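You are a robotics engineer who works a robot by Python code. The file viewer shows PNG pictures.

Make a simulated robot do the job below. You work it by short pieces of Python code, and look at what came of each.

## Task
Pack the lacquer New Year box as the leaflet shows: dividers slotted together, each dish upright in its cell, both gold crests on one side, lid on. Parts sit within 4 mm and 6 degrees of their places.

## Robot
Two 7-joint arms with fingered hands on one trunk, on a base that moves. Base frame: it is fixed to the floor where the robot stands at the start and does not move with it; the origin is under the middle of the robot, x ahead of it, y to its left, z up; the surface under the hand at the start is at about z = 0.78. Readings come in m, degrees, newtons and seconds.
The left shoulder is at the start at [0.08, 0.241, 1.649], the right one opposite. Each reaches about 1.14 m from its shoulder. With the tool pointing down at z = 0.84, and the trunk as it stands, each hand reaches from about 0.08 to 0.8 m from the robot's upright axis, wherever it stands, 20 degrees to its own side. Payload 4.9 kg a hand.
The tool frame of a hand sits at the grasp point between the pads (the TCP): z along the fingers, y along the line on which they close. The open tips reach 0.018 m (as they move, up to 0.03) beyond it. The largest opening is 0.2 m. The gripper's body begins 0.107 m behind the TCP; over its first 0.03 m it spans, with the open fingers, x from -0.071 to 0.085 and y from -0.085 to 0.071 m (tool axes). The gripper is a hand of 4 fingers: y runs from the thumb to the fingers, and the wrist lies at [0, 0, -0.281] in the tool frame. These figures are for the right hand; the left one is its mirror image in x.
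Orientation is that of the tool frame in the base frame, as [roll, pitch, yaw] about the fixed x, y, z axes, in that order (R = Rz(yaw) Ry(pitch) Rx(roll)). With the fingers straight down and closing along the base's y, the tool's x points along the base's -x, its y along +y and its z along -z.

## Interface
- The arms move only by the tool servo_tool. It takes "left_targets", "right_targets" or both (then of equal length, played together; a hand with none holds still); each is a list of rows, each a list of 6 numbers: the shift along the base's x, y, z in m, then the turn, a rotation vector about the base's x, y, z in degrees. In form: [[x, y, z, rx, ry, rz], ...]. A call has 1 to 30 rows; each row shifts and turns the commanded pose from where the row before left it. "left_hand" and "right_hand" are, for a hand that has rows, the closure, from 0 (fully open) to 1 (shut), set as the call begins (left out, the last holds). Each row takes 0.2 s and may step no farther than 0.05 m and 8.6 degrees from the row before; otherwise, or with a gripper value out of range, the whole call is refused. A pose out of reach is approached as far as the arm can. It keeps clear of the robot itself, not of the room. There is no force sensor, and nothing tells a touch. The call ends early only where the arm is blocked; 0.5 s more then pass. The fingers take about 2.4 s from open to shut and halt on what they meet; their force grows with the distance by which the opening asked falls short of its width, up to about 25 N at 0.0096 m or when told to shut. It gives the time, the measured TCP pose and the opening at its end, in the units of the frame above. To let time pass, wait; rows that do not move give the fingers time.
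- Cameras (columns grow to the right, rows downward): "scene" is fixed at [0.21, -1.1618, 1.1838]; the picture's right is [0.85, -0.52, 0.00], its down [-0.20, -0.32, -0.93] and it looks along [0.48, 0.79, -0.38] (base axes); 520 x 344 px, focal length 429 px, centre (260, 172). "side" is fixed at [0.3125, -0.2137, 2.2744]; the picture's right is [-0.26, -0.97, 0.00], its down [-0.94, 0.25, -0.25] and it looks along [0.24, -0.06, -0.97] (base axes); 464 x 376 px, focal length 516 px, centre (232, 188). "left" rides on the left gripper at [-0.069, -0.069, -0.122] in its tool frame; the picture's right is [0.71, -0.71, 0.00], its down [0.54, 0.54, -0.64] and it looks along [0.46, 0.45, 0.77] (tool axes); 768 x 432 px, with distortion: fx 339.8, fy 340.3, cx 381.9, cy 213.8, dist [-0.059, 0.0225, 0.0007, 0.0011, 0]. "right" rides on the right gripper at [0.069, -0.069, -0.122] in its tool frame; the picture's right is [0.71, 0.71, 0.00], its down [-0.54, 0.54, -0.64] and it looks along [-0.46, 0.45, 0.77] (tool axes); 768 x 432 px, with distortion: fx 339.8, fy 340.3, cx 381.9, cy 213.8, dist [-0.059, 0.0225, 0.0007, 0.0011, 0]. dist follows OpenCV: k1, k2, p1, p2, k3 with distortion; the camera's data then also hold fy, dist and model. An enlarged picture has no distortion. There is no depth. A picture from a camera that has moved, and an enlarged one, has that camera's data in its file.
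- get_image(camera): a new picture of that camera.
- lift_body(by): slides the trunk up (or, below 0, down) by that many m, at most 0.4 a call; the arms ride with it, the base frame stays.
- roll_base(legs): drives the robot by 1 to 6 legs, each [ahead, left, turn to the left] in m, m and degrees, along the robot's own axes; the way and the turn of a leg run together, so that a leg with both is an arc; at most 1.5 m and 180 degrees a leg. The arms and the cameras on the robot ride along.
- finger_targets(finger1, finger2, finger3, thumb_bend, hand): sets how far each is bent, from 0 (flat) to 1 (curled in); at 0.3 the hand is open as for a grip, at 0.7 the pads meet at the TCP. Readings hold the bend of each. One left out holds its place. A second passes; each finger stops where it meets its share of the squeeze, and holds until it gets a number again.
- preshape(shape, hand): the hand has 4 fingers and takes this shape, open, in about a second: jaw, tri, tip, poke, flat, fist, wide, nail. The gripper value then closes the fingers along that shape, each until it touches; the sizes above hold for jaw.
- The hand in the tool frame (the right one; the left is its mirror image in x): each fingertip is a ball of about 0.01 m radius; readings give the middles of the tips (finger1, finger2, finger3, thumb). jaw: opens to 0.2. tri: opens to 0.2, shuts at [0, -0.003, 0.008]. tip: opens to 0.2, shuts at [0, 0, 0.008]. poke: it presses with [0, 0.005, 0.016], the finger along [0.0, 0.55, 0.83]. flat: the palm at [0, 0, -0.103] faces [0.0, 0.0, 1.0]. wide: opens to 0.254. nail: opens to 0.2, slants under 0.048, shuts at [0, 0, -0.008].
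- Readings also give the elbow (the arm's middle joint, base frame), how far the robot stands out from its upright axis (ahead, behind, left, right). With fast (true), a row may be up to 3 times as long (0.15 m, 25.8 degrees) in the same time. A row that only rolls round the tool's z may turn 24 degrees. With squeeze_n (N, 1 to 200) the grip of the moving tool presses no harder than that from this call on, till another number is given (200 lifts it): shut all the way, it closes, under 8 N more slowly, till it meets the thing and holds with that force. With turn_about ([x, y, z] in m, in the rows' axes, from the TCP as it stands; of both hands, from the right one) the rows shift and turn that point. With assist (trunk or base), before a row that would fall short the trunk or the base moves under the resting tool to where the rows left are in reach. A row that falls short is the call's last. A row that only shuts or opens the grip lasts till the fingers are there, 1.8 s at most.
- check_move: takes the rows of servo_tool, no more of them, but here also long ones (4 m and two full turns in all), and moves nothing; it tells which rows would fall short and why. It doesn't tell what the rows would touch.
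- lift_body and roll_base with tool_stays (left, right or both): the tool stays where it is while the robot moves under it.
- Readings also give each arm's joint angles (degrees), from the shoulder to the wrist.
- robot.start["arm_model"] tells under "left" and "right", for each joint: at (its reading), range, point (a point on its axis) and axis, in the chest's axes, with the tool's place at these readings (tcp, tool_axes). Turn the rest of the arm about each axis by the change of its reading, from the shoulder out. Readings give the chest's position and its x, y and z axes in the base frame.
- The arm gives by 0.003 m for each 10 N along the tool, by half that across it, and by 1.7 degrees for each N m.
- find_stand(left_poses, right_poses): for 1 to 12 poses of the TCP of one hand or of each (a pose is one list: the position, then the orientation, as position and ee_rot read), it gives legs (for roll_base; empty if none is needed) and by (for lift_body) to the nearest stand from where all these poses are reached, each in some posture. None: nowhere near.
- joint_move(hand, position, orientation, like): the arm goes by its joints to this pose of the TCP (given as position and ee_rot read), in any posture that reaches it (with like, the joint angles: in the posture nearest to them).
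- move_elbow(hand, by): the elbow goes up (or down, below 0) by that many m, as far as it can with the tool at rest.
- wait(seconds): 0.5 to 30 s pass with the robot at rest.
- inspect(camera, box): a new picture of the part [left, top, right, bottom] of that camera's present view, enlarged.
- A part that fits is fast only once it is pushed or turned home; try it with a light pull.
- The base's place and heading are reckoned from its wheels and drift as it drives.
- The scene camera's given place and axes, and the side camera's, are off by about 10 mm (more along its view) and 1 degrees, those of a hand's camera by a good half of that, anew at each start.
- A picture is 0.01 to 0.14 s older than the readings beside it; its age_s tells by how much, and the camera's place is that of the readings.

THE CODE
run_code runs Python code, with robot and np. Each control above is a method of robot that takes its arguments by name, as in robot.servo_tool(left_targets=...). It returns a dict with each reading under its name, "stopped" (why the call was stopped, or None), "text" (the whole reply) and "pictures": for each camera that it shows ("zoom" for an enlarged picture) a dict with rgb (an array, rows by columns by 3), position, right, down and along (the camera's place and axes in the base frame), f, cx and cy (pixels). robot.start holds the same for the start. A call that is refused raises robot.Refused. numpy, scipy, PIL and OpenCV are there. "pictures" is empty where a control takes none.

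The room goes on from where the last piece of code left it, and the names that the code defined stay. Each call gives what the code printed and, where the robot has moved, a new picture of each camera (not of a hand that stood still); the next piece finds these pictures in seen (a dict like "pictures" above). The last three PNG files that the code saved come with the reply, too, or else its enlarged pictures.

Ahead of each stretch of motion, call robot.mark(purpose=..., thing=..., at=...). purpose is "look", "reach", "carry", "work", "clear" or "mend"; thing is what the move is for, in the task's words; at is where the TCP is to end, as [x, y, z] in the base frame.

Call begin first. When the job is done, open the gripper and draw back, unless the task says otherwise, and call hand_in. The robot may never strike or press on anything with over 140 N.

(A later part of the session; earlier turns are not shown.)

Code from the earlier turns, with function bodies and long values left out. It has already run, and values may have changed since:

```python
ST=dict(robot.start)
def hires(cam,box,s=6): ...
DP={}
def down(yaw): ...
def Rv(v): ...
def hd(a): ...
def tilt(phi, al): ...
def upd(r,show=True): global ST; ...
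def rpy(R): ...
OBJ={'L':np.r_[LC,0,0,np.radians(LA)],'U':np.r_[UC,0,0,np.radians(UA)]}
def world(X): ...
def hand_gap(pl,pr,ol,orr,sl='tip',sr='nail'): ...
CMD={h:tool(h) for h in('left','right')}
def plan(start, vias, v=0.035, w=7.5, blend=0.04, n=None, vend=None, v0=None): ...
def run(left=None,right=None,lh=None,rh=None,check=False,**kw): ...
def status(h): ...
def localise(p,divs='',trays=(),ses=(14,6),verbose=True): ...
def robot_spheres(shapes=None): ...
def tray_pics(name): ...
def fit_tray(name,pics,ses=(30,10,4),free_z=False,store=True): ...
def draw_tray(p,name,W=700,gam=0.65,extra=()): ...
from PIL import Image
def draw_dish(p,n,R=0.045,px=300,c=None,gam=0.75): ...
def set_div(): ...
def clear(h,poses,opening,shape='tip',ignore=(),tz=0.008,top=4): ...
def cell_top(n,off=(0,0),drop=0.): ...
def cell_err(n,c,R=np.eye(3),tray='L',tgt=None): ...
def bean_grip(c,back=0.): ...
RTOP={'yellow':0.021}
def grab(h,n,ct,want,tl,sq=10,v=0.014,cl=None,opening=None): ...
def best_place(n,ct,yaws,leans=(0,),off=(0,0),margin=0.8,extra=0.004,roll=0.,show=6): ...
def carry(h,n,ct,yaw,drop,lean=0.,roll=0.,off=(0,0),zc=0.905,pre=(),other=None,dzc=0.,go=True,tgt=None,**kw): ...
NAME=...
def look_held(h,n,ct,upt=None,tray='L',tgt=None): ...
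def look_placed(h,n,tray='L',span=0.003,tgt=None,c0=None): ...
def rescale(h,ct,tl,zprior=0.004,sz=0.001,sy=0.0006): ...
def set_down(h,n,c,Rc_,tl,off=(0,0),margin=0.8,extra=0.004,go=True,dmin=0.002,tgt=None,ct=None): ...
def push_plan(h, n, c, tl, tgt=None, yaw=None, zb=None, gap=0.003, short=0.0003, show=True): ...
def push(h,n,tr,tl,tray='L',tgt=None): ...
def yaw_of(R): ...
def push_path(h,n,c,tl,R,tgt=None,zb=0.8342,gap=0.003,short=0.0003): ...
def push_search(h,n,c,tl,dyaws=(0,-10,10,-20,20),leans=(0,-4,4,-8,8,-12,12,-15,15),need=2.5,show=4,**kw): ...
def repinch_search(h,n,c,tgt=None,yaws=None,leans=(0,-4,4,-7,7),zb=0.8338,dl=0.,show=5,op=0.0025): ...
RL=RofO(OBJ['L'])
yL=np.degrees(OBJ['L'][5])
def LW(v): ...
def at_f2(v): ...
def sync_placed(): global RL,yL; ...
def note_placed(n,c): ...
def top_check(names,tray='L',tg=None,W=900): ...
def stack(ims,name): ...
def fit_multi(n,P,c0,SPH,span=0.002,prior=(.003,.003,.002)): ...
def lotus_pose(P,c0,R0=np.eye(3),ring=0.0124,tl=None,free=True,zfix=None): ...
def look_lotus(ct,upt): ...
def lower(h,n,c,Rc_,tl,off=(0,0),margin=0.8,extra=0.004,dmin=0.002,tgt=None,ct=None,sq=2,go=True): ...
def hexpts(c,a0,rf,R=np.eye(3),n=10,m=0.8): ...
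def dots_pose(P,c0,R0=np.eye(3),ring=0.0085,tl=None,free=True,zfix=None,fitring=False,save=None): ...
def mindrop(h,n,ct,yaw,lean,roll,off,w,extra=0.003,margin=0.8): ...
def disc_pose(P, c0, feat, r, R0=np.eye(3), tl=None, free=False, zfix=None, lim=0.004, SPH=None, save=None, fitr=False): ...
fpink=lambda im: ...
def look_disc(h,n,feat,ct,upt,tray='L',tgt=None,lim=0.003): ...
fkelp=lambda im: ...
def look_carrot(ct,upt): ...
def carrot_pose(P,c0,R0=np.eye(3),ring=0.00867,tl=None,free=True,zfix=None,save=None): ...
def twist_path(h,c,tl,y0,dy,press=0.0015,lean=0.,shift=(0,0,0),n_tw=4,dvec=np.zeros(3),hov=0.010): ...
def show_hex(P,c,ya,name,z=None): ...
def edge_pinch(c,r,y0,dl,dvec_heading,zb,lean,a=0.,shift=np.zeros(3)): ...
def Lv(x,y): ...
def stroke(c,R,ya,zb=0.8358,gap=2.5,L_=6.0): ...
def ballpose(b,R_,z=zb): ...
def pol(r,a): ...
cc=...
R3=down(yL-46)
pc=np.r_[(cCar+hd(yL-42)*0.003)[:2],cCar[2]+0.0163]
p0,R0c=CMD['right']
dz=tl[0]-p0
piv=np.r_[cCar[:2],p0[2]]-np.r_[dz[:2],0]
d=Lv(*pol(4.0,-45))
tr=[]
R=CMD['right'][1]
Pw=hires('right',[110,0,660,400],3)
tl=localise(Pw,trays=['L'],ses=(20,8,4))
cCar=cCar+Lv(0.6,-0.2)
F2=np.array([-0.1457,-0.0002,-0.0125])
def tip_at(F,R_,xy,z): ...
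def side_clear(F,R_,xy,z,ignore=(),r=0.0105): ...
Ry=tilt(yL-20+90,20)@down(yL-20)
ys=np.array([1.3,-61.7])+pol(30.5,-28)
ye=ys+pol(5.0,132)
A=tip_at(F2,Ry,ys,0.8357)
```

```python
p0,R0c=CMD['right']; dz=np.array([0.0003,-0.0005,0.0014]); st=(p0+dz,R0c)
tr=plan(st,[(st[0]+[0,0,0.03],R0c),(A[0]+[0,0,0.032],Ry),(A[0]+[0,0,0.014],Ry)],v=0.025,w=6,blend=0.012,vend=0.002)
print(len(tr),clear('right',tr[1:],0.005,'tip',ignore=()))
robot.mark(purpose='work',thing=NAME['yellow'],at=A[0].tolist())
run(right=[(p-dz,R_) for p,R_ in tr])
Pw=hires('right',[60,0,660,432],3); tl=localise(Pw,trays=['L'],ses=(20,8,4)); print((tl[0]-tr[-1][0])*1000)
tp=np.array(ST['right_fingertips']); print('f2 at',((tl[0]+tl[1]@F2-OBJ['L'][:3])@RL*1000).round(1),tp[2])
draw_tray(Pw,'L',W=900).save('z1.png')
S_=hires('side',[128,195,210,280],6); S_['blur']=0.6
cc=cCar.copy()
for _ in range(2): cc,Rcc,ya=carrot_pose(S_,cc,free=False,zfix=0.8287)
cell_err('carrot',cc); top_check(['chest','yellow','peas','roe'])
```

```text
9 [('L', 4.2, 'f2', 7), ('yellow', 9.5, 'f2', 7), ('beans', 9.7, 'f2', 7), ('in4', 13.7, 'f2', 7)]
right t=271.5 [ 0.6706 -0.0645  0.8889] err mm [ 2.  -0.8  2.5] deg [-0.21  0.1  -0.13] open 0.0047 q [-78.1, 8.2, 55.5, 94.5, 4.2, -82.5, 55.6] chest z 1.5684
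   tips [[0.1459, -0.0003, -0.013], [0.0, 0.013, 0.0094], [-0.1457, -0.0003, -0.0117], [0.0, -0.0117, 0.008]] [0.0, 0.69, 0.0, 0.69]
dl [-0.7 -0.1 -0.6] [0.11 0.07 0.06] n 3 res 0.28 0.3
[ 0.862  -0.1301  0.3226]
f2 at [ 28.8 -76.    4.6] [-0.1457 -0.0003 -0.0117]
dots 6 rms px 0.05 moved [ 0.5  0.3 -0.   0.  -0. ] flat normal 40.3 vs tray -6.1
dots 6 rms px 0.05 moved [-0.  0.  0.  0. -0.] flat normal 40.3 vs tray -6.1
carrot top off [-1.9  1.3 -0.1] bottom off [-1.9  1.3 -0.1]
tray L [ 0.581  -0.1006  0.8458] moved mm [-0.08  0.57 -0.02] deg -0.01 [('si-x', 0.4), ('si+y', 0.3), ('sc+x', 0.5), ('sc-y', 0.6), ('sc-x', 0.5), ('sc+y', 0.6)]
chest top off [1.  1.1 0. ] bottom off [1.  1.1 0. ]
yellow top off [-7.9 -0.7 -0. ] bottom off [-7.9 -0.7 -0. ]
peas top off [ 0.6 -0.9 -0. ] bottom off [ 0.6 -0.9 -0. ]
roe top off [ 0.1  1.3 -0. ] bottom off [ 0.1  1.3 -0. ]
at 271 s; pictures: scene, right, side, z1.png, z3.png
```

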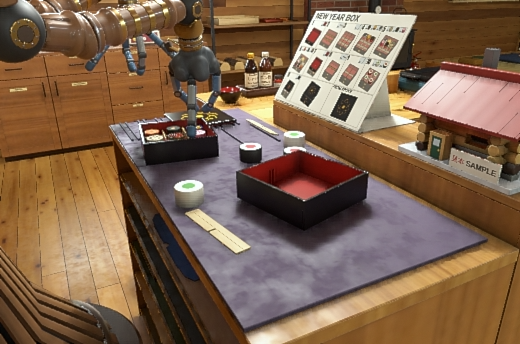

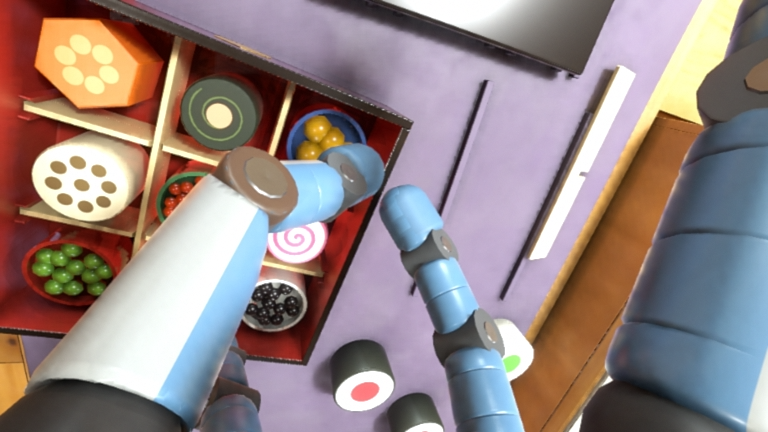

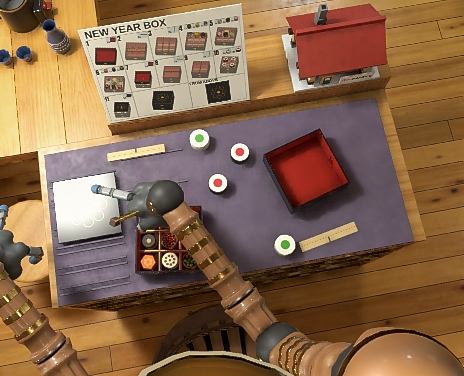

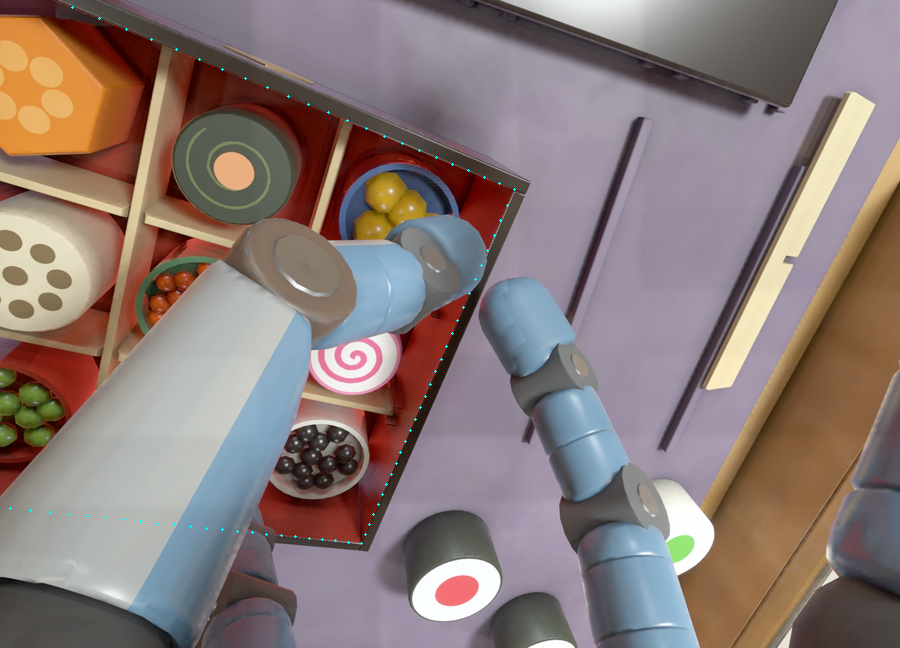

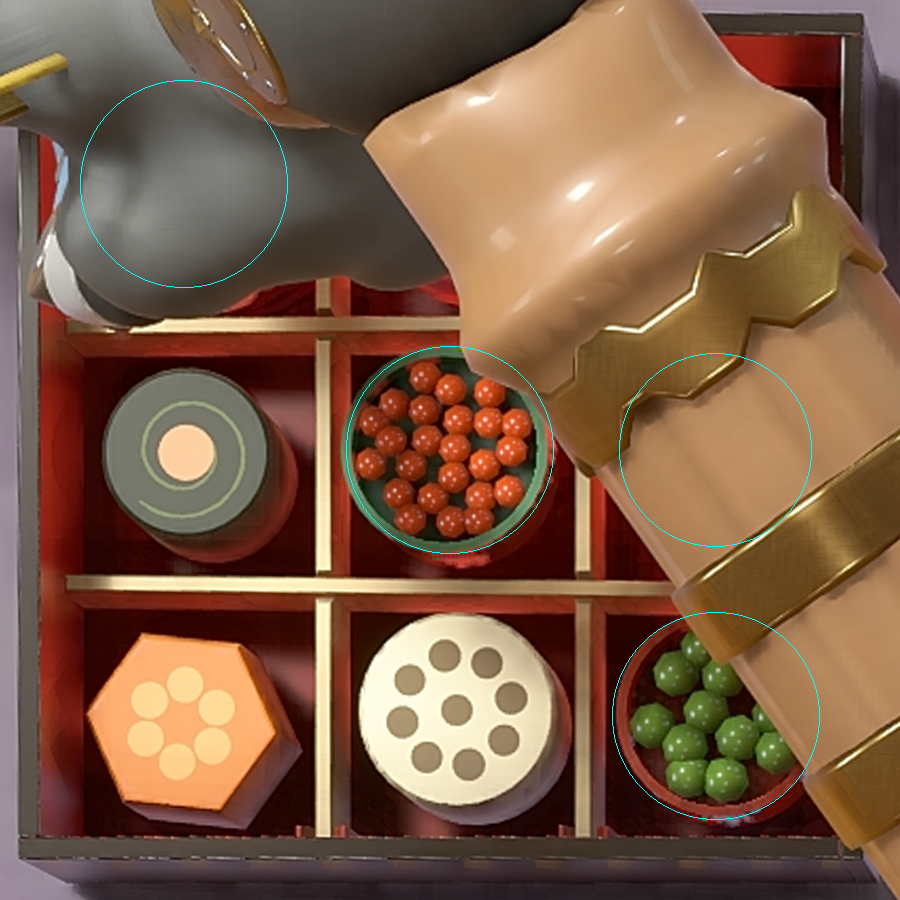

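```python
OBJ['L'][1]=-0.1009; set_div(); sync_placed()
Pw=hires('right',[60,0,660,432],3); tl=localise(Pw,trays=['L'],ses=(20,8,4))
F2m=np.array([-0.1457,-0.0003,-0.0121]); cur=tl[0]+tl[1]@F2m; p0,R0c=CMD['right']
W=lambda xy,z:np.r_[(OBJ['L'][:3]+Lv(*xy))[:2],z]
s_=W(ys,0.8357); e_=W(ys+pol(5.2,132),0.8357); print(((s_-cur)*1000).round(1))
tr=plan(CMD['right'],[(p0+s_-cur,R0c),(p0+e_-cur,R0c)],v=0.005,blend=0.0008,vend=0.001,v0=0.004); print(len(tr))
run(right=tr)
Pw=hires('right',[60,0,660,432],3); tl=localise(Pw,trays=['L'],ses=(20,8,4))
print('f2 at',((tl[0]+tl[1]@F2m-OBJ['L'][:3])@RL*1000).round(1))
C_=hires('scene',[140,105,225,160],6); Image.fromarray(C_['rgb']).resize((1020,660)).save('z2.png')
SPH=robot_spheres(); C_['blur']=0.6
draw_dish(C_,'yellow',c=cell_top('yellow'),px=500,R=0.045).save('z1.png')
```

```text
dl [-0.8  0.1 -0.6] [0.12 0.07 0.05] n 3 res 0.27 0.3
[ -0.6  -0.1 -14.3]
5
right t=272.8 [ 0.6677 -0.0586  0.8751] err mm [2.2 0.6 3.1] deg [-0.31  0.05 -0.14] open 0.0047 q [-78.3, 7.8, 55.0, 92.7, 4.3, -80.5, 56.3] chest z 1.5684
   tips [[0.1459, -0.0003, -0.013], [0.0, 0.013, 0.0094], [-0.1457, -0.0003, -0.0117], [0.0, -0.0117, 0.008]] [0.0, 0.69, 0.0, 0.69]
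dl [-1.2 -1.4 -1.3] [0.12 0.02 0.02] n 3 res 0.3 0.4
f2 at [ 24.7 -72.3 -10.1]
at 273 s; pictures: scene, right, side, z2.png, z1.png
```

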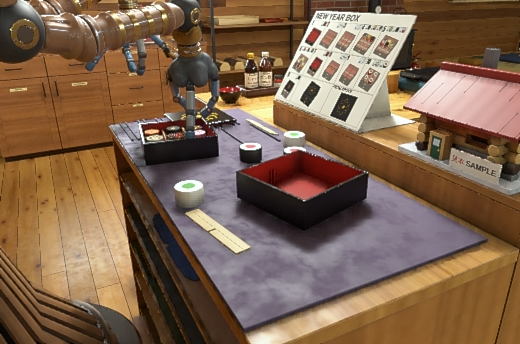

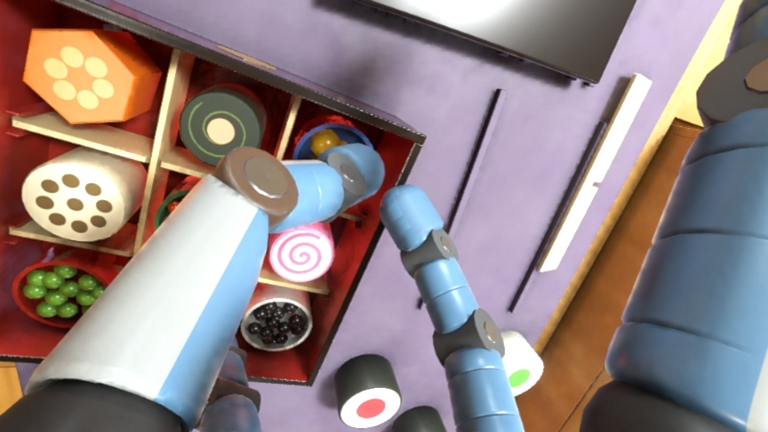

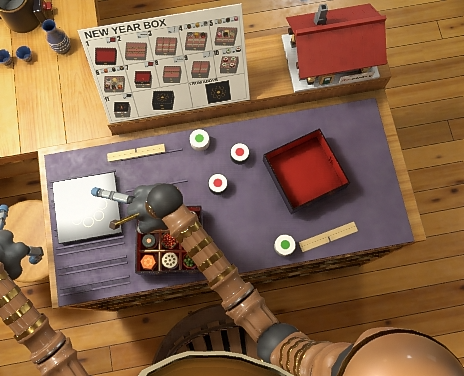

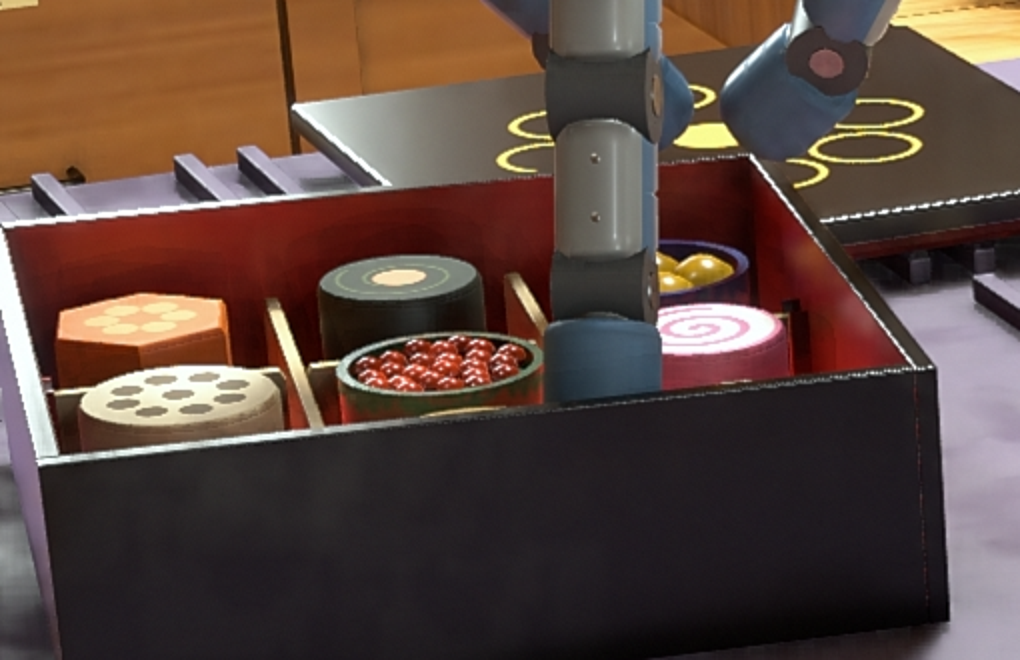

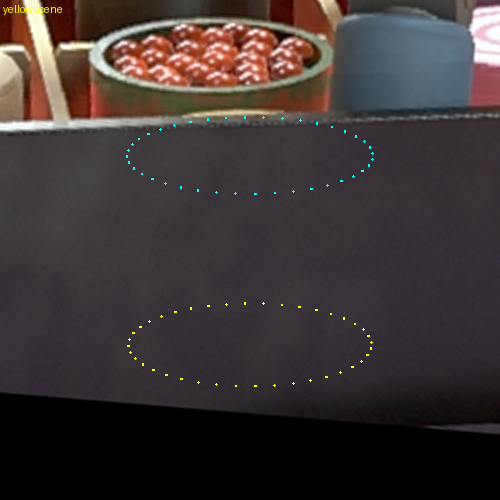

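```python
note_placed('carrot',cell_top('carrot',(-0.0019,0.0013))); cCar=DP['carrot'].copy()
Rc2=tilt(yL-66+90,20)@down(yL-66); cs=np.array([-60.9,60.3])+pol(13,160); print(cs)
B=tip_at(F2m,Rc2,cs,0.8375); dz=tl[0]-CMD['right'][0]
ballW=tl[0]+tl[1]@F2m
tr=plan((tl[0],CMD['right'][1]),[(tl[0]+Lv(1,-0.5)+[0,0,0.026],Ry),(B[0]+[0,0,0.026],Rc2),(B[0]+[0,0,0.010],Rc2)],v=0.025,w=6,blend=0.008,vend=0.002)
print(len(tr),clear('right',tr[1:],0.05,'tip',ignore=()),side_clear(F2m,Rc2,cs,0.8375,('carrot',)),min(hand_gap(CMD['left'],t,0.04,0.05,'tip','tip')[0] for t in tr))
r=run(right=[(p-dz,R_) for p,R_ in tr],check=True)
```

```text
[-73.116   64.7463]
11 [('carrot', 6.0, 'f2', 9), ('L', 6.9, 'f2', 9), ('yellow', 19.8, 'f2', 0), ('lotus', 21.0, 'f2', 4)] [(4.4, 'L'), (26.3, 'in1'), (34.1, 'in3')] 109.7
every row is in reach
right fingertips at the last pose, as now bent (base frame): [[0.796, 0.028, 0.948], [0.67, -0.009, 0.878], [0.527, -0.022, 0.848], [0.665, 0.016, 0.879]]
at 273 s; pictures: scene, side
```

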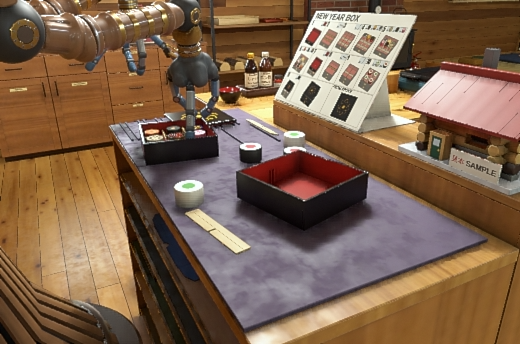

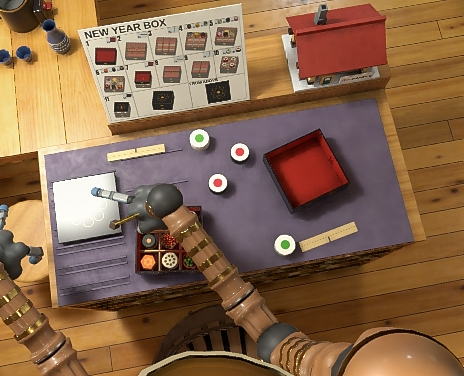

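```python
print(clear('right',tr[1:],0.10,'tip',ignore=()))
robot.mark(purpose='work',thing=NAME['carrot'],at=B[0].tolist())
run(right=[(p-dz,R_) for p,R_ in tr],rh=0.5)
Pw=hires('right',[60,0,660,432],3); tl=localise(Pw,trays=['L'],ses=(20,8,4)); print((tl[0]-tr[-1][0])*1000)
tp=np.array(ST['right_fingertips']); print('f2 at',((tl[0]+tl[1]@F2m-OBJ['L'][:3])@RL*1000).round(1),tp[2])
draw_tray(Pw,'L',W=900).save('z1.png'); show_hex(Pw,cCar,-6.1,'z2.png')
keepL=OBJ['L'].copy(); top_check(['yellow','beans','peas']); OBJ['L']=keepL; set_div(); sync_placed()
```

```text
[('carrot', 6.0, 'f2', 9), ('L', 6.9, 'f2', 9), ('yellow', 19.8, 'f2', 0), ('lotus', 21.0, 'f2', 4)]
right t=275.3 [0.6654 0.0057 0.8857] err mm [2.4 0.8 1.3] deg [-0.23  0.12 -0.08] open 0.0997 q [-88.3, 15.7, 56.4, 87.8, -20.4, -77.8, 111.5] chest z 1.5681
   tips [[0.1459, -0.0003, -0.013], [0.0005, 0.0584, 0.0079], [-0.1457, -0.0003, -0.0117], [0.0006, -0.0602, 0.0081]] [0.0, 0.5, 0.0, 0.5]
dl [-2.  -1.9 -0.1] [0.16 0.01 0.01] n 3 res 0.15 0.2
[-0.5477 -0.1444 -0.6309]
f2 at [-73.8  64.6   1.4] [-0.1457 -0.0003 -0.0117]
tray L [ 0.5809 -0.1011  0.8458] moved mm [-0.02 -0.23  0.01] deg -0.01 [('si+x', 0.7), ('si-y', 0.6), ('si-x', 0.7), ('sc+x', 0.4), ('sc-y', 0.8), ('sc-x', 0.5), ('sc+y', 0.3)]
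yellow top off [-0.8 -0.9  0. ] bottom off [-0.8 -0.9  0. ]
beans top off [ 0.   1.2 -0. ] bottom off [ 0.   1.2 -0. ]
peas top off [ 0.5 -0.4 -0. ] bottom off [ 0.5 -0.4 -0. ]
at 275 s; pictures: scene, right, side, z1.png, z2.png, z3.png
```

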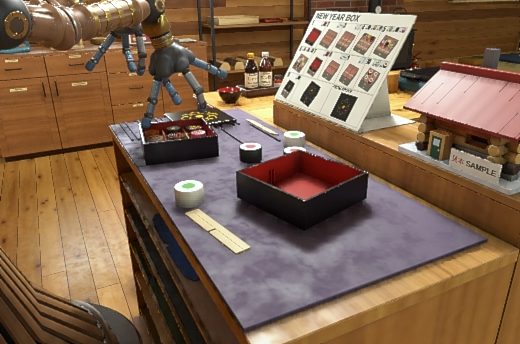

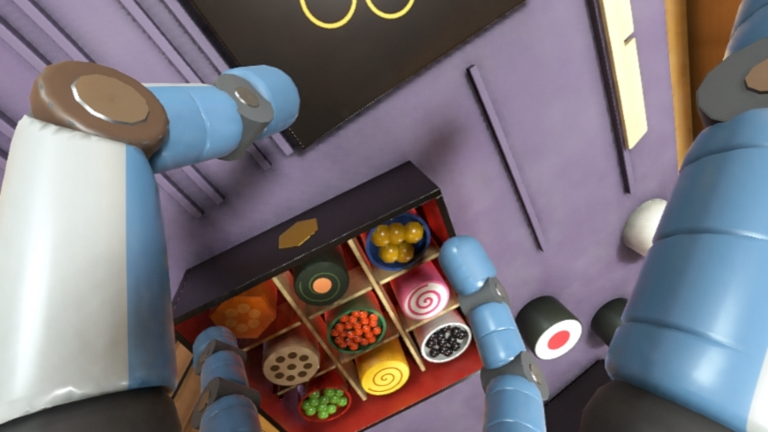

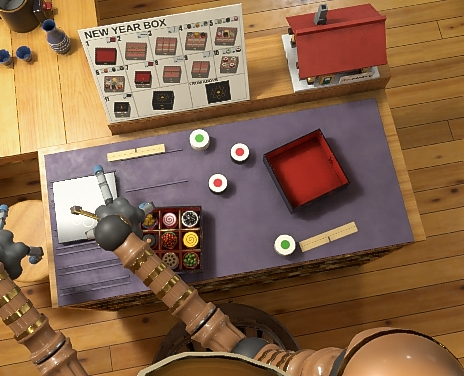

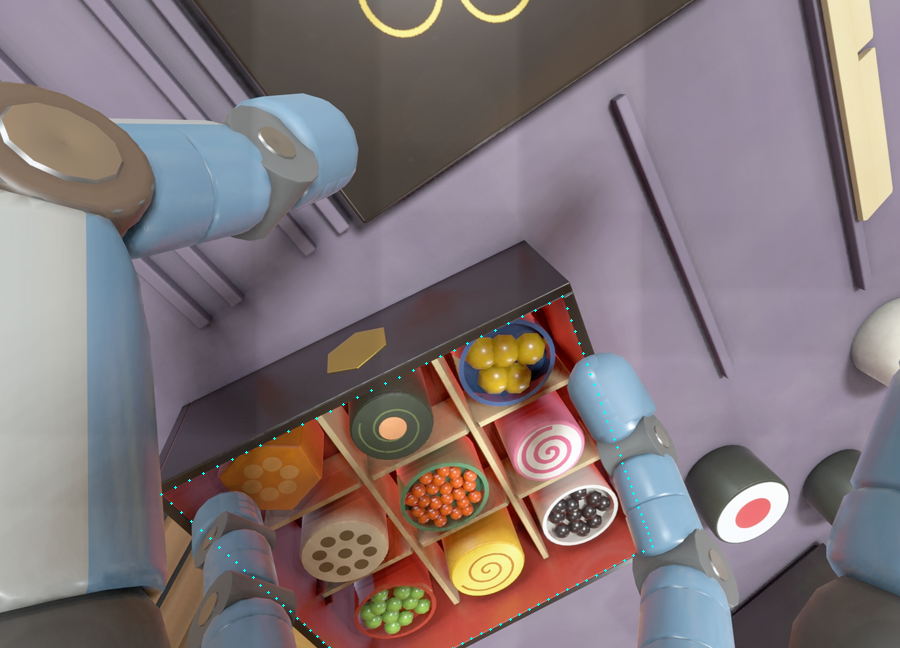

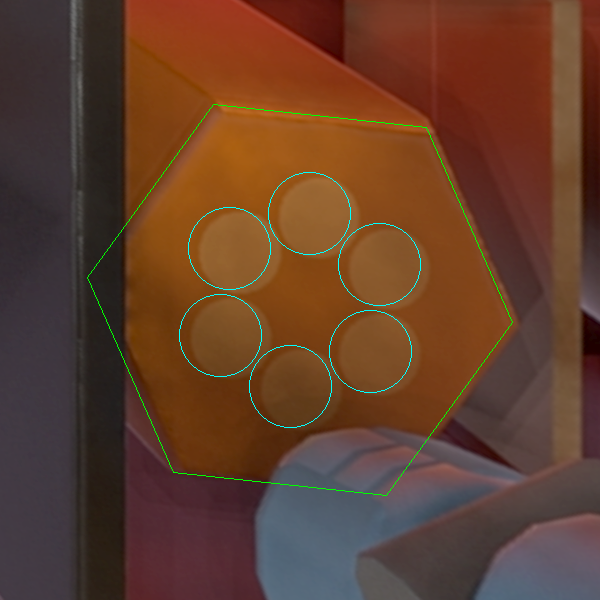

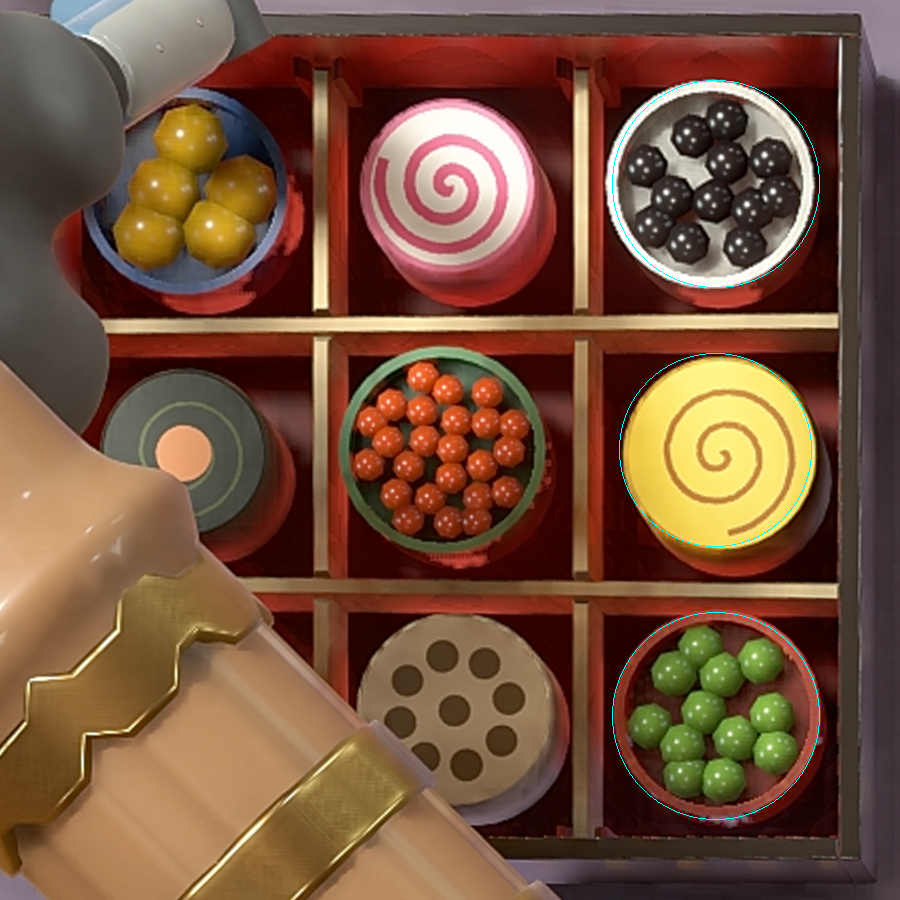

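```python
cur=tl[0]+tl[1]@F2m; p0,R0c=CMD['right']
s_=W(cs,0.8375); e_=W(cs+pol(4.2,-68),0.8375); print(((s_-cur)*1000).round(1))
tr=plan(CMD['right'],[(p0+s_-cur,R0c),(p0+e_-cur,R0c)],v=0.004,blend=0.0004,vend=0.001,v0=0.003); print(len(tr))
run(right=tr)
def car_look(guess):
    global Pw,tl,cc,ya
    Pw=hires('right',[60,0,660,432],3); tl=localise(Pw,trays=['L'],ses=(20,8,4))
    print('f2 at',((tl[0]+tl[1]@F2m-OBJ['L'][:3])@RL*1000).round(1))
    cc=guess.copy()
    try:
        for _ in range(2): cc,Rcc,ya=carrot_pose(Pw,cc,free=False,zfix=0.8287)
        cell_err('carrot',cc); show_hex(Pw,cc,(ya-yL+30)%60-30,'z2.png')
    except Exception as e: print(e)
    show_hex(Pw,cCar,-6.1,'z1.png')
car_look(cCar+Lv(*pol(3,-68)))
```

```text
[ 0.7  0.  -9.7]
4
right t=276.4 [ 0.6647 -0.0001  0.8769] err mm [ 0.5 -0.8  2.2] deg [ 0.03  0.18 -0.02] open 0.0997 q [-89.3, 15.8, 58.4, 87.0, -20.5, -76.5, 110.8] chest z 1.5687
   tips [[0.1459, -0.0003, -0.013], [0.0005, 0.0584, 0.0079], [-0.1457, -0.0003, -0.0117], [0.0006, -0.0602, 0.0081]] [0.0, 0.5, 0.0, 0.5]
dl [-0.1 -0.2 -0.6] [ 0.05 -0.02  0.  ] n 2 res 0.03 0.0
f2 at [-71.4  60.6  -7.8]
dots 6 rms px 7.41 moved [1.9 3.4 4.7 0.  0. ] flat normal 36.6 vs tray -9.8
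dots 5 rms px 7.37 moved [0.1 0.6 0.5 0.  0. ] flat normal 33.2 vs tray -13.2
carrot top off [0.2 2.9 5.2] bottom off [0.2 2.9 5.2]
at 276 s; pictures: scene, right, side, z2.png, z1.png
```

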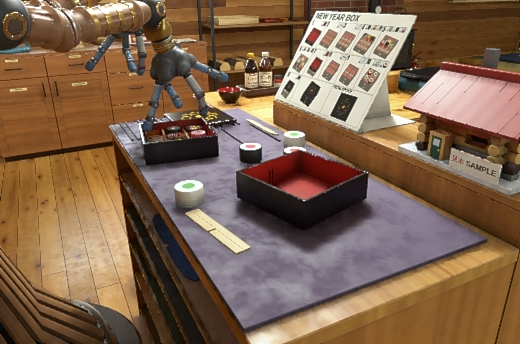

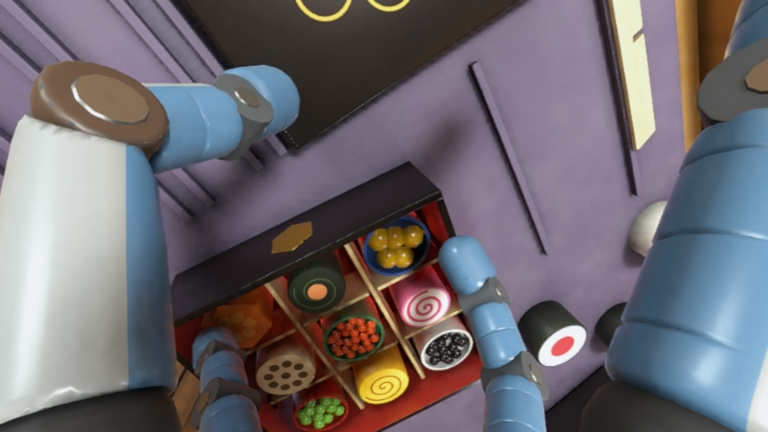

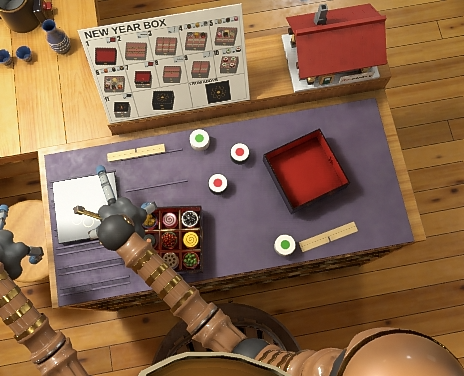

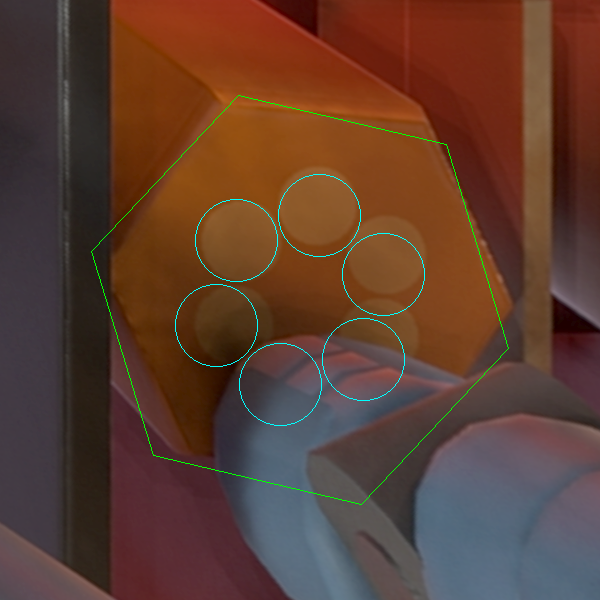

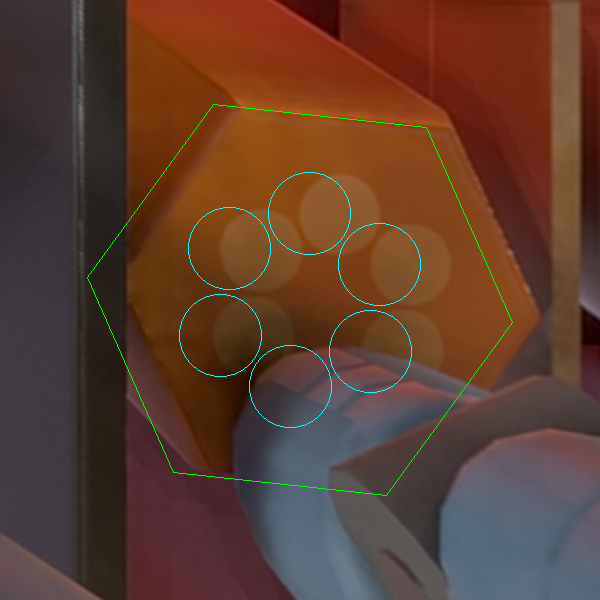

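```python
cCar=cell_top('carrot',(-0.0018,-0.0015)); note_placed('carrot',cCar); cen=np.array([-60.8,57.5])
cur=tl[0]+tl[1]@F2m; p0,R0c=CMD['right']
s2=cen+pol(26.7,265)+pol(5,355); e2=s2+pol(6.3,38); print(s2,e2)
for xy in (s2,e2): print(side_clear(F2m,Rc2,xy,0.8352,('carrot',)))
mv=lambda X:(p0+X-cur,R0c)
tr=plan(CMD['right'],[mv(cur+[0,0,0.007]),mv(W(s2,0.844)),mv(W(s2,0.8352))],v=0.01,blend=0.003,vend=0.0015)+plan(mv(W(s2,0.8352)),[mv(W(e2,0.8352))],v=0.002,n=3,vend=0.001,v0=0.002); print(len(tr))
run(right=tr)
car_look(cCar+Lv(*pol(2.2,55)))
```

```text
[-58.1461  30.4658] [-53.1816  34.3445]
[(1.5, 'lotus'), (1.8, 'in1'), (19.3, 'in3')]
[(2.2, 'in1'), (5.2, 'lotus'), (14.9, 'in3')]
10
right t=278.6 [ 0.677  -0.0307  0.8731] err mm [ 1.2 -1.6  1.3] deg [-0.07  0.1   0.1 ] open 0.0997 q [-87.8, 13.8, 58.8, 88.4, -18.1, -76.6, 108.6] chest z 1.5687
   tips [[0.1459, -0.0003, -0.013], [0.0005, 0.0584, 0.0079], [-0.1457, -0.0003, -0.0117], [0.0006, -0.0602, 0.0081]] [0.0, 0.5, 0.0, 0.5]
dl [-0.7  0.4 -0.2] [ 0.05  0.07 -0.09] n 3 res 0.13 0.3
f2 at [-53.3  33.9 -11.1]
dots 4 rms px 0.07 moved [ 0.2 -0.  -0.1 -0.   0. ] flat normal 45.3 vs tray -1.1
dots 4 rms px 0.07 moved [ 0.  0.  0. -0.  0.] flat normal 45.3 vs tray -1.1
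carrot top off [-0.3  0.3 -0.1] bottom off [-0.3  0.3 -0.1]
at 279 s; pictures: scene, right, side, z2.png, z1.png
```

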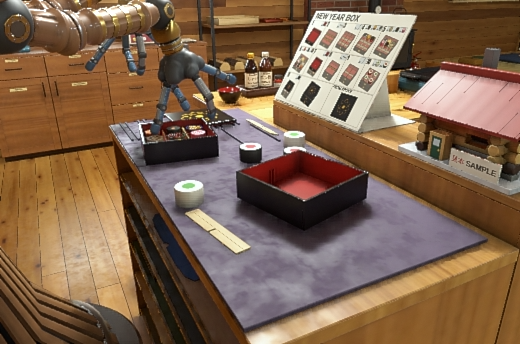

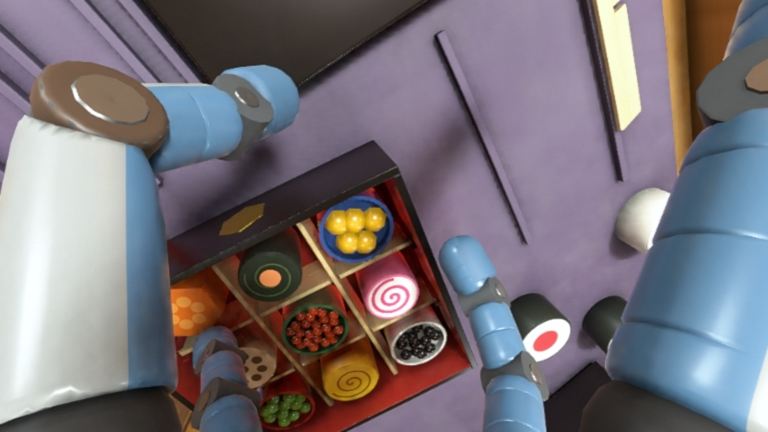

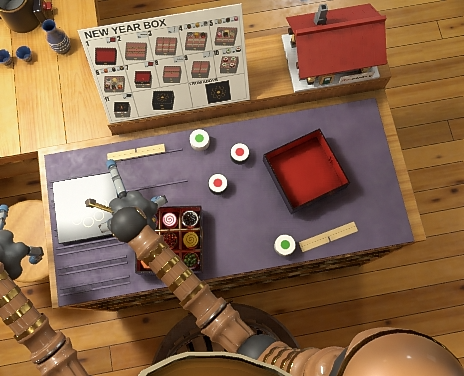

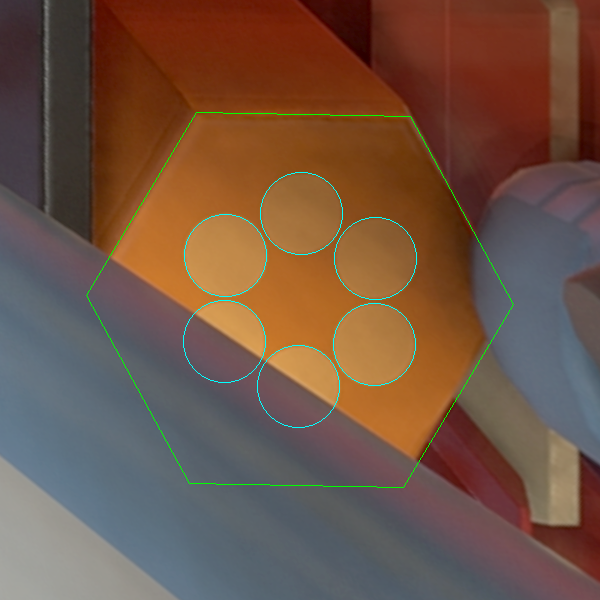

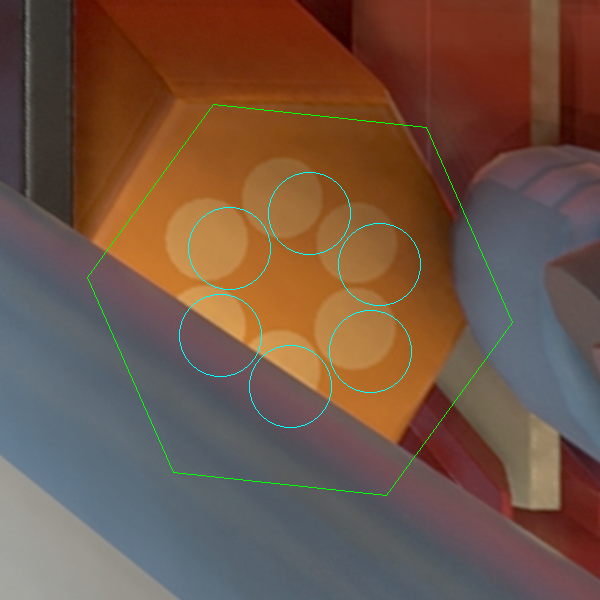

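```python
note_placed('carrot',cc); note_placed('yellow',cell_top('yellow',(-0.0008,-0.0009)))
print(OBJ)
```

```text
{'L': array([ 0.581 , -0.1009,  0.8458,  0.    ,  0.    , -0.2375]), 'U': array([ 0.674 , -0.5338,  0.8517,  0.    ,  0.    ,  0.1827]), 'lid': array([ 0.7421,  0.1118,  0.8094,  0.    ,  0.    , -0.0856])}
at 279 s; pictures: none, as the robot has not moved
```

```python
p0,R0c=CMD['right']; yU=np.degrees(OBJ['U'][5]); RU=down(yU-90); HU=(np.r_[OBJ['U'][:2],0.895],RU)
tr=plan(CMD['right'],[(p0+Lv(-1,-1)+[0,0,0.04],R0c),(HU[0]+[0,0.03,0.02],RU),HU],v=0.045,blend=0.02)
print(len(tr),clear('right',tr[1:],0.12,'tip'),clear('right',tr[4:],0.2,'tip'),clear('right',[HU],0.2,'jaw'))
r=run(right=tr,check=True)
```

```text
16 [('carrot', 27.0, 'f2', 0), ('lotus', 28.1, 'f2', 0), ('L', 28.7, 'f2', 3), ('U', 28.8, 'f3', 14)] [('U', 28.3, 'f3', 11), ('L', 28.7, 'f2', 0), ('yellow', 47.9, 'f2', 0), ('peas', 50.6, 'f2', 0)] [('U', 28.3, 'f3', 0), ('mat', 88.2, 'f0', 0), ('div_f', 110.8, 'f2', 0), ('R2', 120.6, 'f3', 0)]
every row is in reach
right fingertips at the last pose, as now bent (base frame): [[0.819, -0.508, 0.909], [0.686, -0.593, 0.889], [0.533, -0.561, 0.909], [0.664, -0.476, 0.888]]
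at 279 s; pictures: scene, side
```

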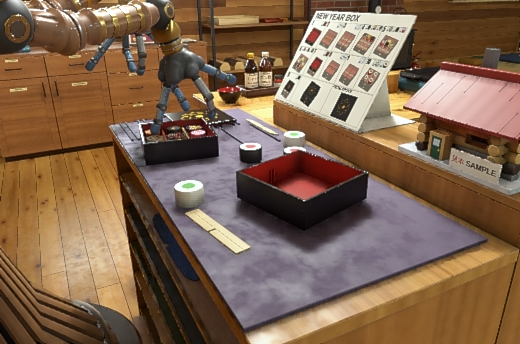

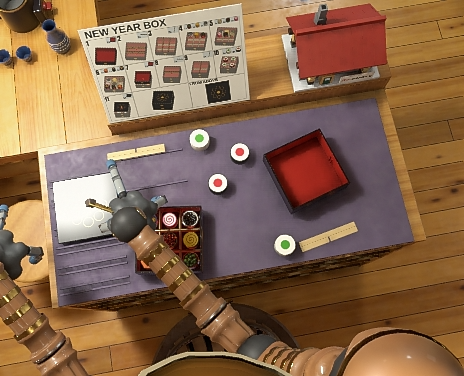

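```python
St,Ct=tray_pics('U'); fit_tray('U',[St,Ct])
robot.mark(purpose='reach',thing='upper tray',at=[0.674,-0.534,0.845])
run(right=tr,rh=0.0)
upd(robot.preshape(shape='jaw',hand='right')); status('right')
out=top_check(['peas','yellow','beans','lotus','roe','chest'])
S_=hires('side',[128,195,210,280],6); S_['blur']=0.6
cc=DP['carrot'].copy()
for _ in range(2): cc,Rcc,ya=carrot_pose(S_,cc,free=False,zfix=0.8287)
cell_err('carrot',cc)
for n,feat,z in (('pink',fpink,0.8295),('kelp',fkelp,0.8335)):
    c_=np.r_[DP[n][:2],z]
    for _ in range(2): c_,_R=disc_pose(S_,c_,feat,RTOP[n],zfix=z,fitr=True,lim=0.0035)
    cell_err(n,c_)
Pw=hires('right',[60,0,720,432],3); tl=localise(Pw,trays=['U'],ses=(20,8,4)); print(tl[0],rpy(tl[1])); draw_tray(Pw,'U',W=900).save('z1.png')
```

```text
tray U [ 0.6741 -0.5339  0.8517] moved mm [ 0.06 -0.04 -0.02] deg 0.04 [('si+x', 0.5), ('si-y', 0.2), ('si-x', 0.5), ('si+y', 0.6), ('sc+x', 0.2), ('sc-y', 0.6), ('sc-x', 0.5), ('sc+y', 0.2)]
right t=282.2 [ 0.6757 -0.5341  0.897 ] err mm [ 1.7 -0.3  2. ] deg [0.08 0.27 0.31] open 0.1988 q [-38.2, 17.2, 69.1, 94.2, -16.2, -100.1, 46.4] chest z 1.568
   tips [[0.1459, -0.0003, -0.013], [0.0003, 0.1094, 0.0082], [-0.1457, -0.0003, -0.0117], [0.0005, -0.1102, 0.0079]] [0.0, 0.3, 0.0, 0.3]
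right t=283.1 [ 0.6756 -0.5341  0.8971] err mm [ 1.6 -0.2  2.1] deg [-0.01  0.21  0.26] open 0.1999 q [-38.3, 17.1, 69.1, 94.3, -16.2, -100.0, 46.5] chest z 1.5679
   tips [[0.1102, -0.0002, 0.0083], [0.0003, 0.1094, 0.0082], [-0.1109, 0.0, 0.0079], [0.0005, -0.1102, 0.0079]] [0.3, 0.3, 0.29, 0.3]
tray L [ 0.581  -0.1009  0.8458] moved mm [0.02 0.03 0.01] deg 0.01 [('si+x', 0.7), ('si-y', 1.1), ('si-x', 0.6), ('si+y', 0.6), ('sc+x', 0.3), ('sc-y', 0.7), ('sc-x', 0.4), ('sc+y', 0.5)]
peas top off [ 0.5 -0.6 -0. ] bottom off [ 0.5 -0.6 -0. ]
yellow top off [-0.8 -1.1  0. ] bottom off [-0.8 -1.1  0. ]
beans top off [ 0.   0.9 -0. ] bottom off [ 0.   0.9 -0. ]
lotus top off [ 1.4 -0.9  0. ] bottom off [ 1.4 -0.9  0. ]
roe top off [ 0.   1.5 -0. ] bottom off [ 0.   1.5 -0. ]
chest top off [-1.3 -0.2  0. ] bottom off [-1.3 -0.2  0. ]
dots 6 rms px 0.05 moved [ 0.8  0.6 -0.1  0.   0. ] flat normal 45.5 vs tray -0.9
dots 6 rms px 0.05 moved [-0. -0.  0.  0.  0.] flat normal 45.5 vs tray -0.9
carrot top off [ 0.3  1.1 -0.1] bottom off [ 0.3  1.1 -0.1]
disc 120 inl 120 moved [0.7 0.4 0.  0.  0. ] r 17.73
disc 120 inl 119 moved [0. 0. 0. 0. 0.] r 17.77
pink top off [-0.6 -0.1  0.7] bottom off [-0.6 -0.1  0.7]
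disc 120 inl 120 moved [-1.   0.4  0.   0.   0. ] r 6.14
disc 120 inl 120 moved [ 0. -0.  0.  0.  0.] r 6.14
kelp top off [-1.4 -0.9 -0.3] bottom off [-1.4 -0.9 -0.3]
Traceback (most recent call last):
  File "code252", line 14, in <module>
    Pw=hires('right',[60,0,720,432],3); tl=localise(Pw,trays=['U'],ses=(20,8,4)); print(tl[0],rpy(tl[1])); draw_tray(Pw,'U',W=900).save('z1.png')
                                           ~~~~~~~~^^^^^^^^^^^^^^^^^^^^^^^^^^^^^
  File "code36", line 10, in localise
    for A,B,uv in rim_edges(p,OBJ[o],se,0.088): segs.append((T(OBJ[o],A)[0],T(OBJ[o],B)[0],uv))
                  ~~~~~~~~~^^^^^^^^^^^^^^^^^^^
  File "code21", line 63, in rim_edges
    uv=edge(p,T(o,A)[0],T(o,B)[0],'red',T(o,(A+B)/2*0.9)[0],search,n=60,thr=1.5)
  File "code21", line 34, in edge
    o=np.arange(-search,search+.01,0.5); F=feat(p,kind); pr=0
                                           ~~~~^^^^^^^^
TypeError: <lambda>() takes 1 positional argument but 2 were given
at 283 s; pictures: scene, right, side, z3.png
```

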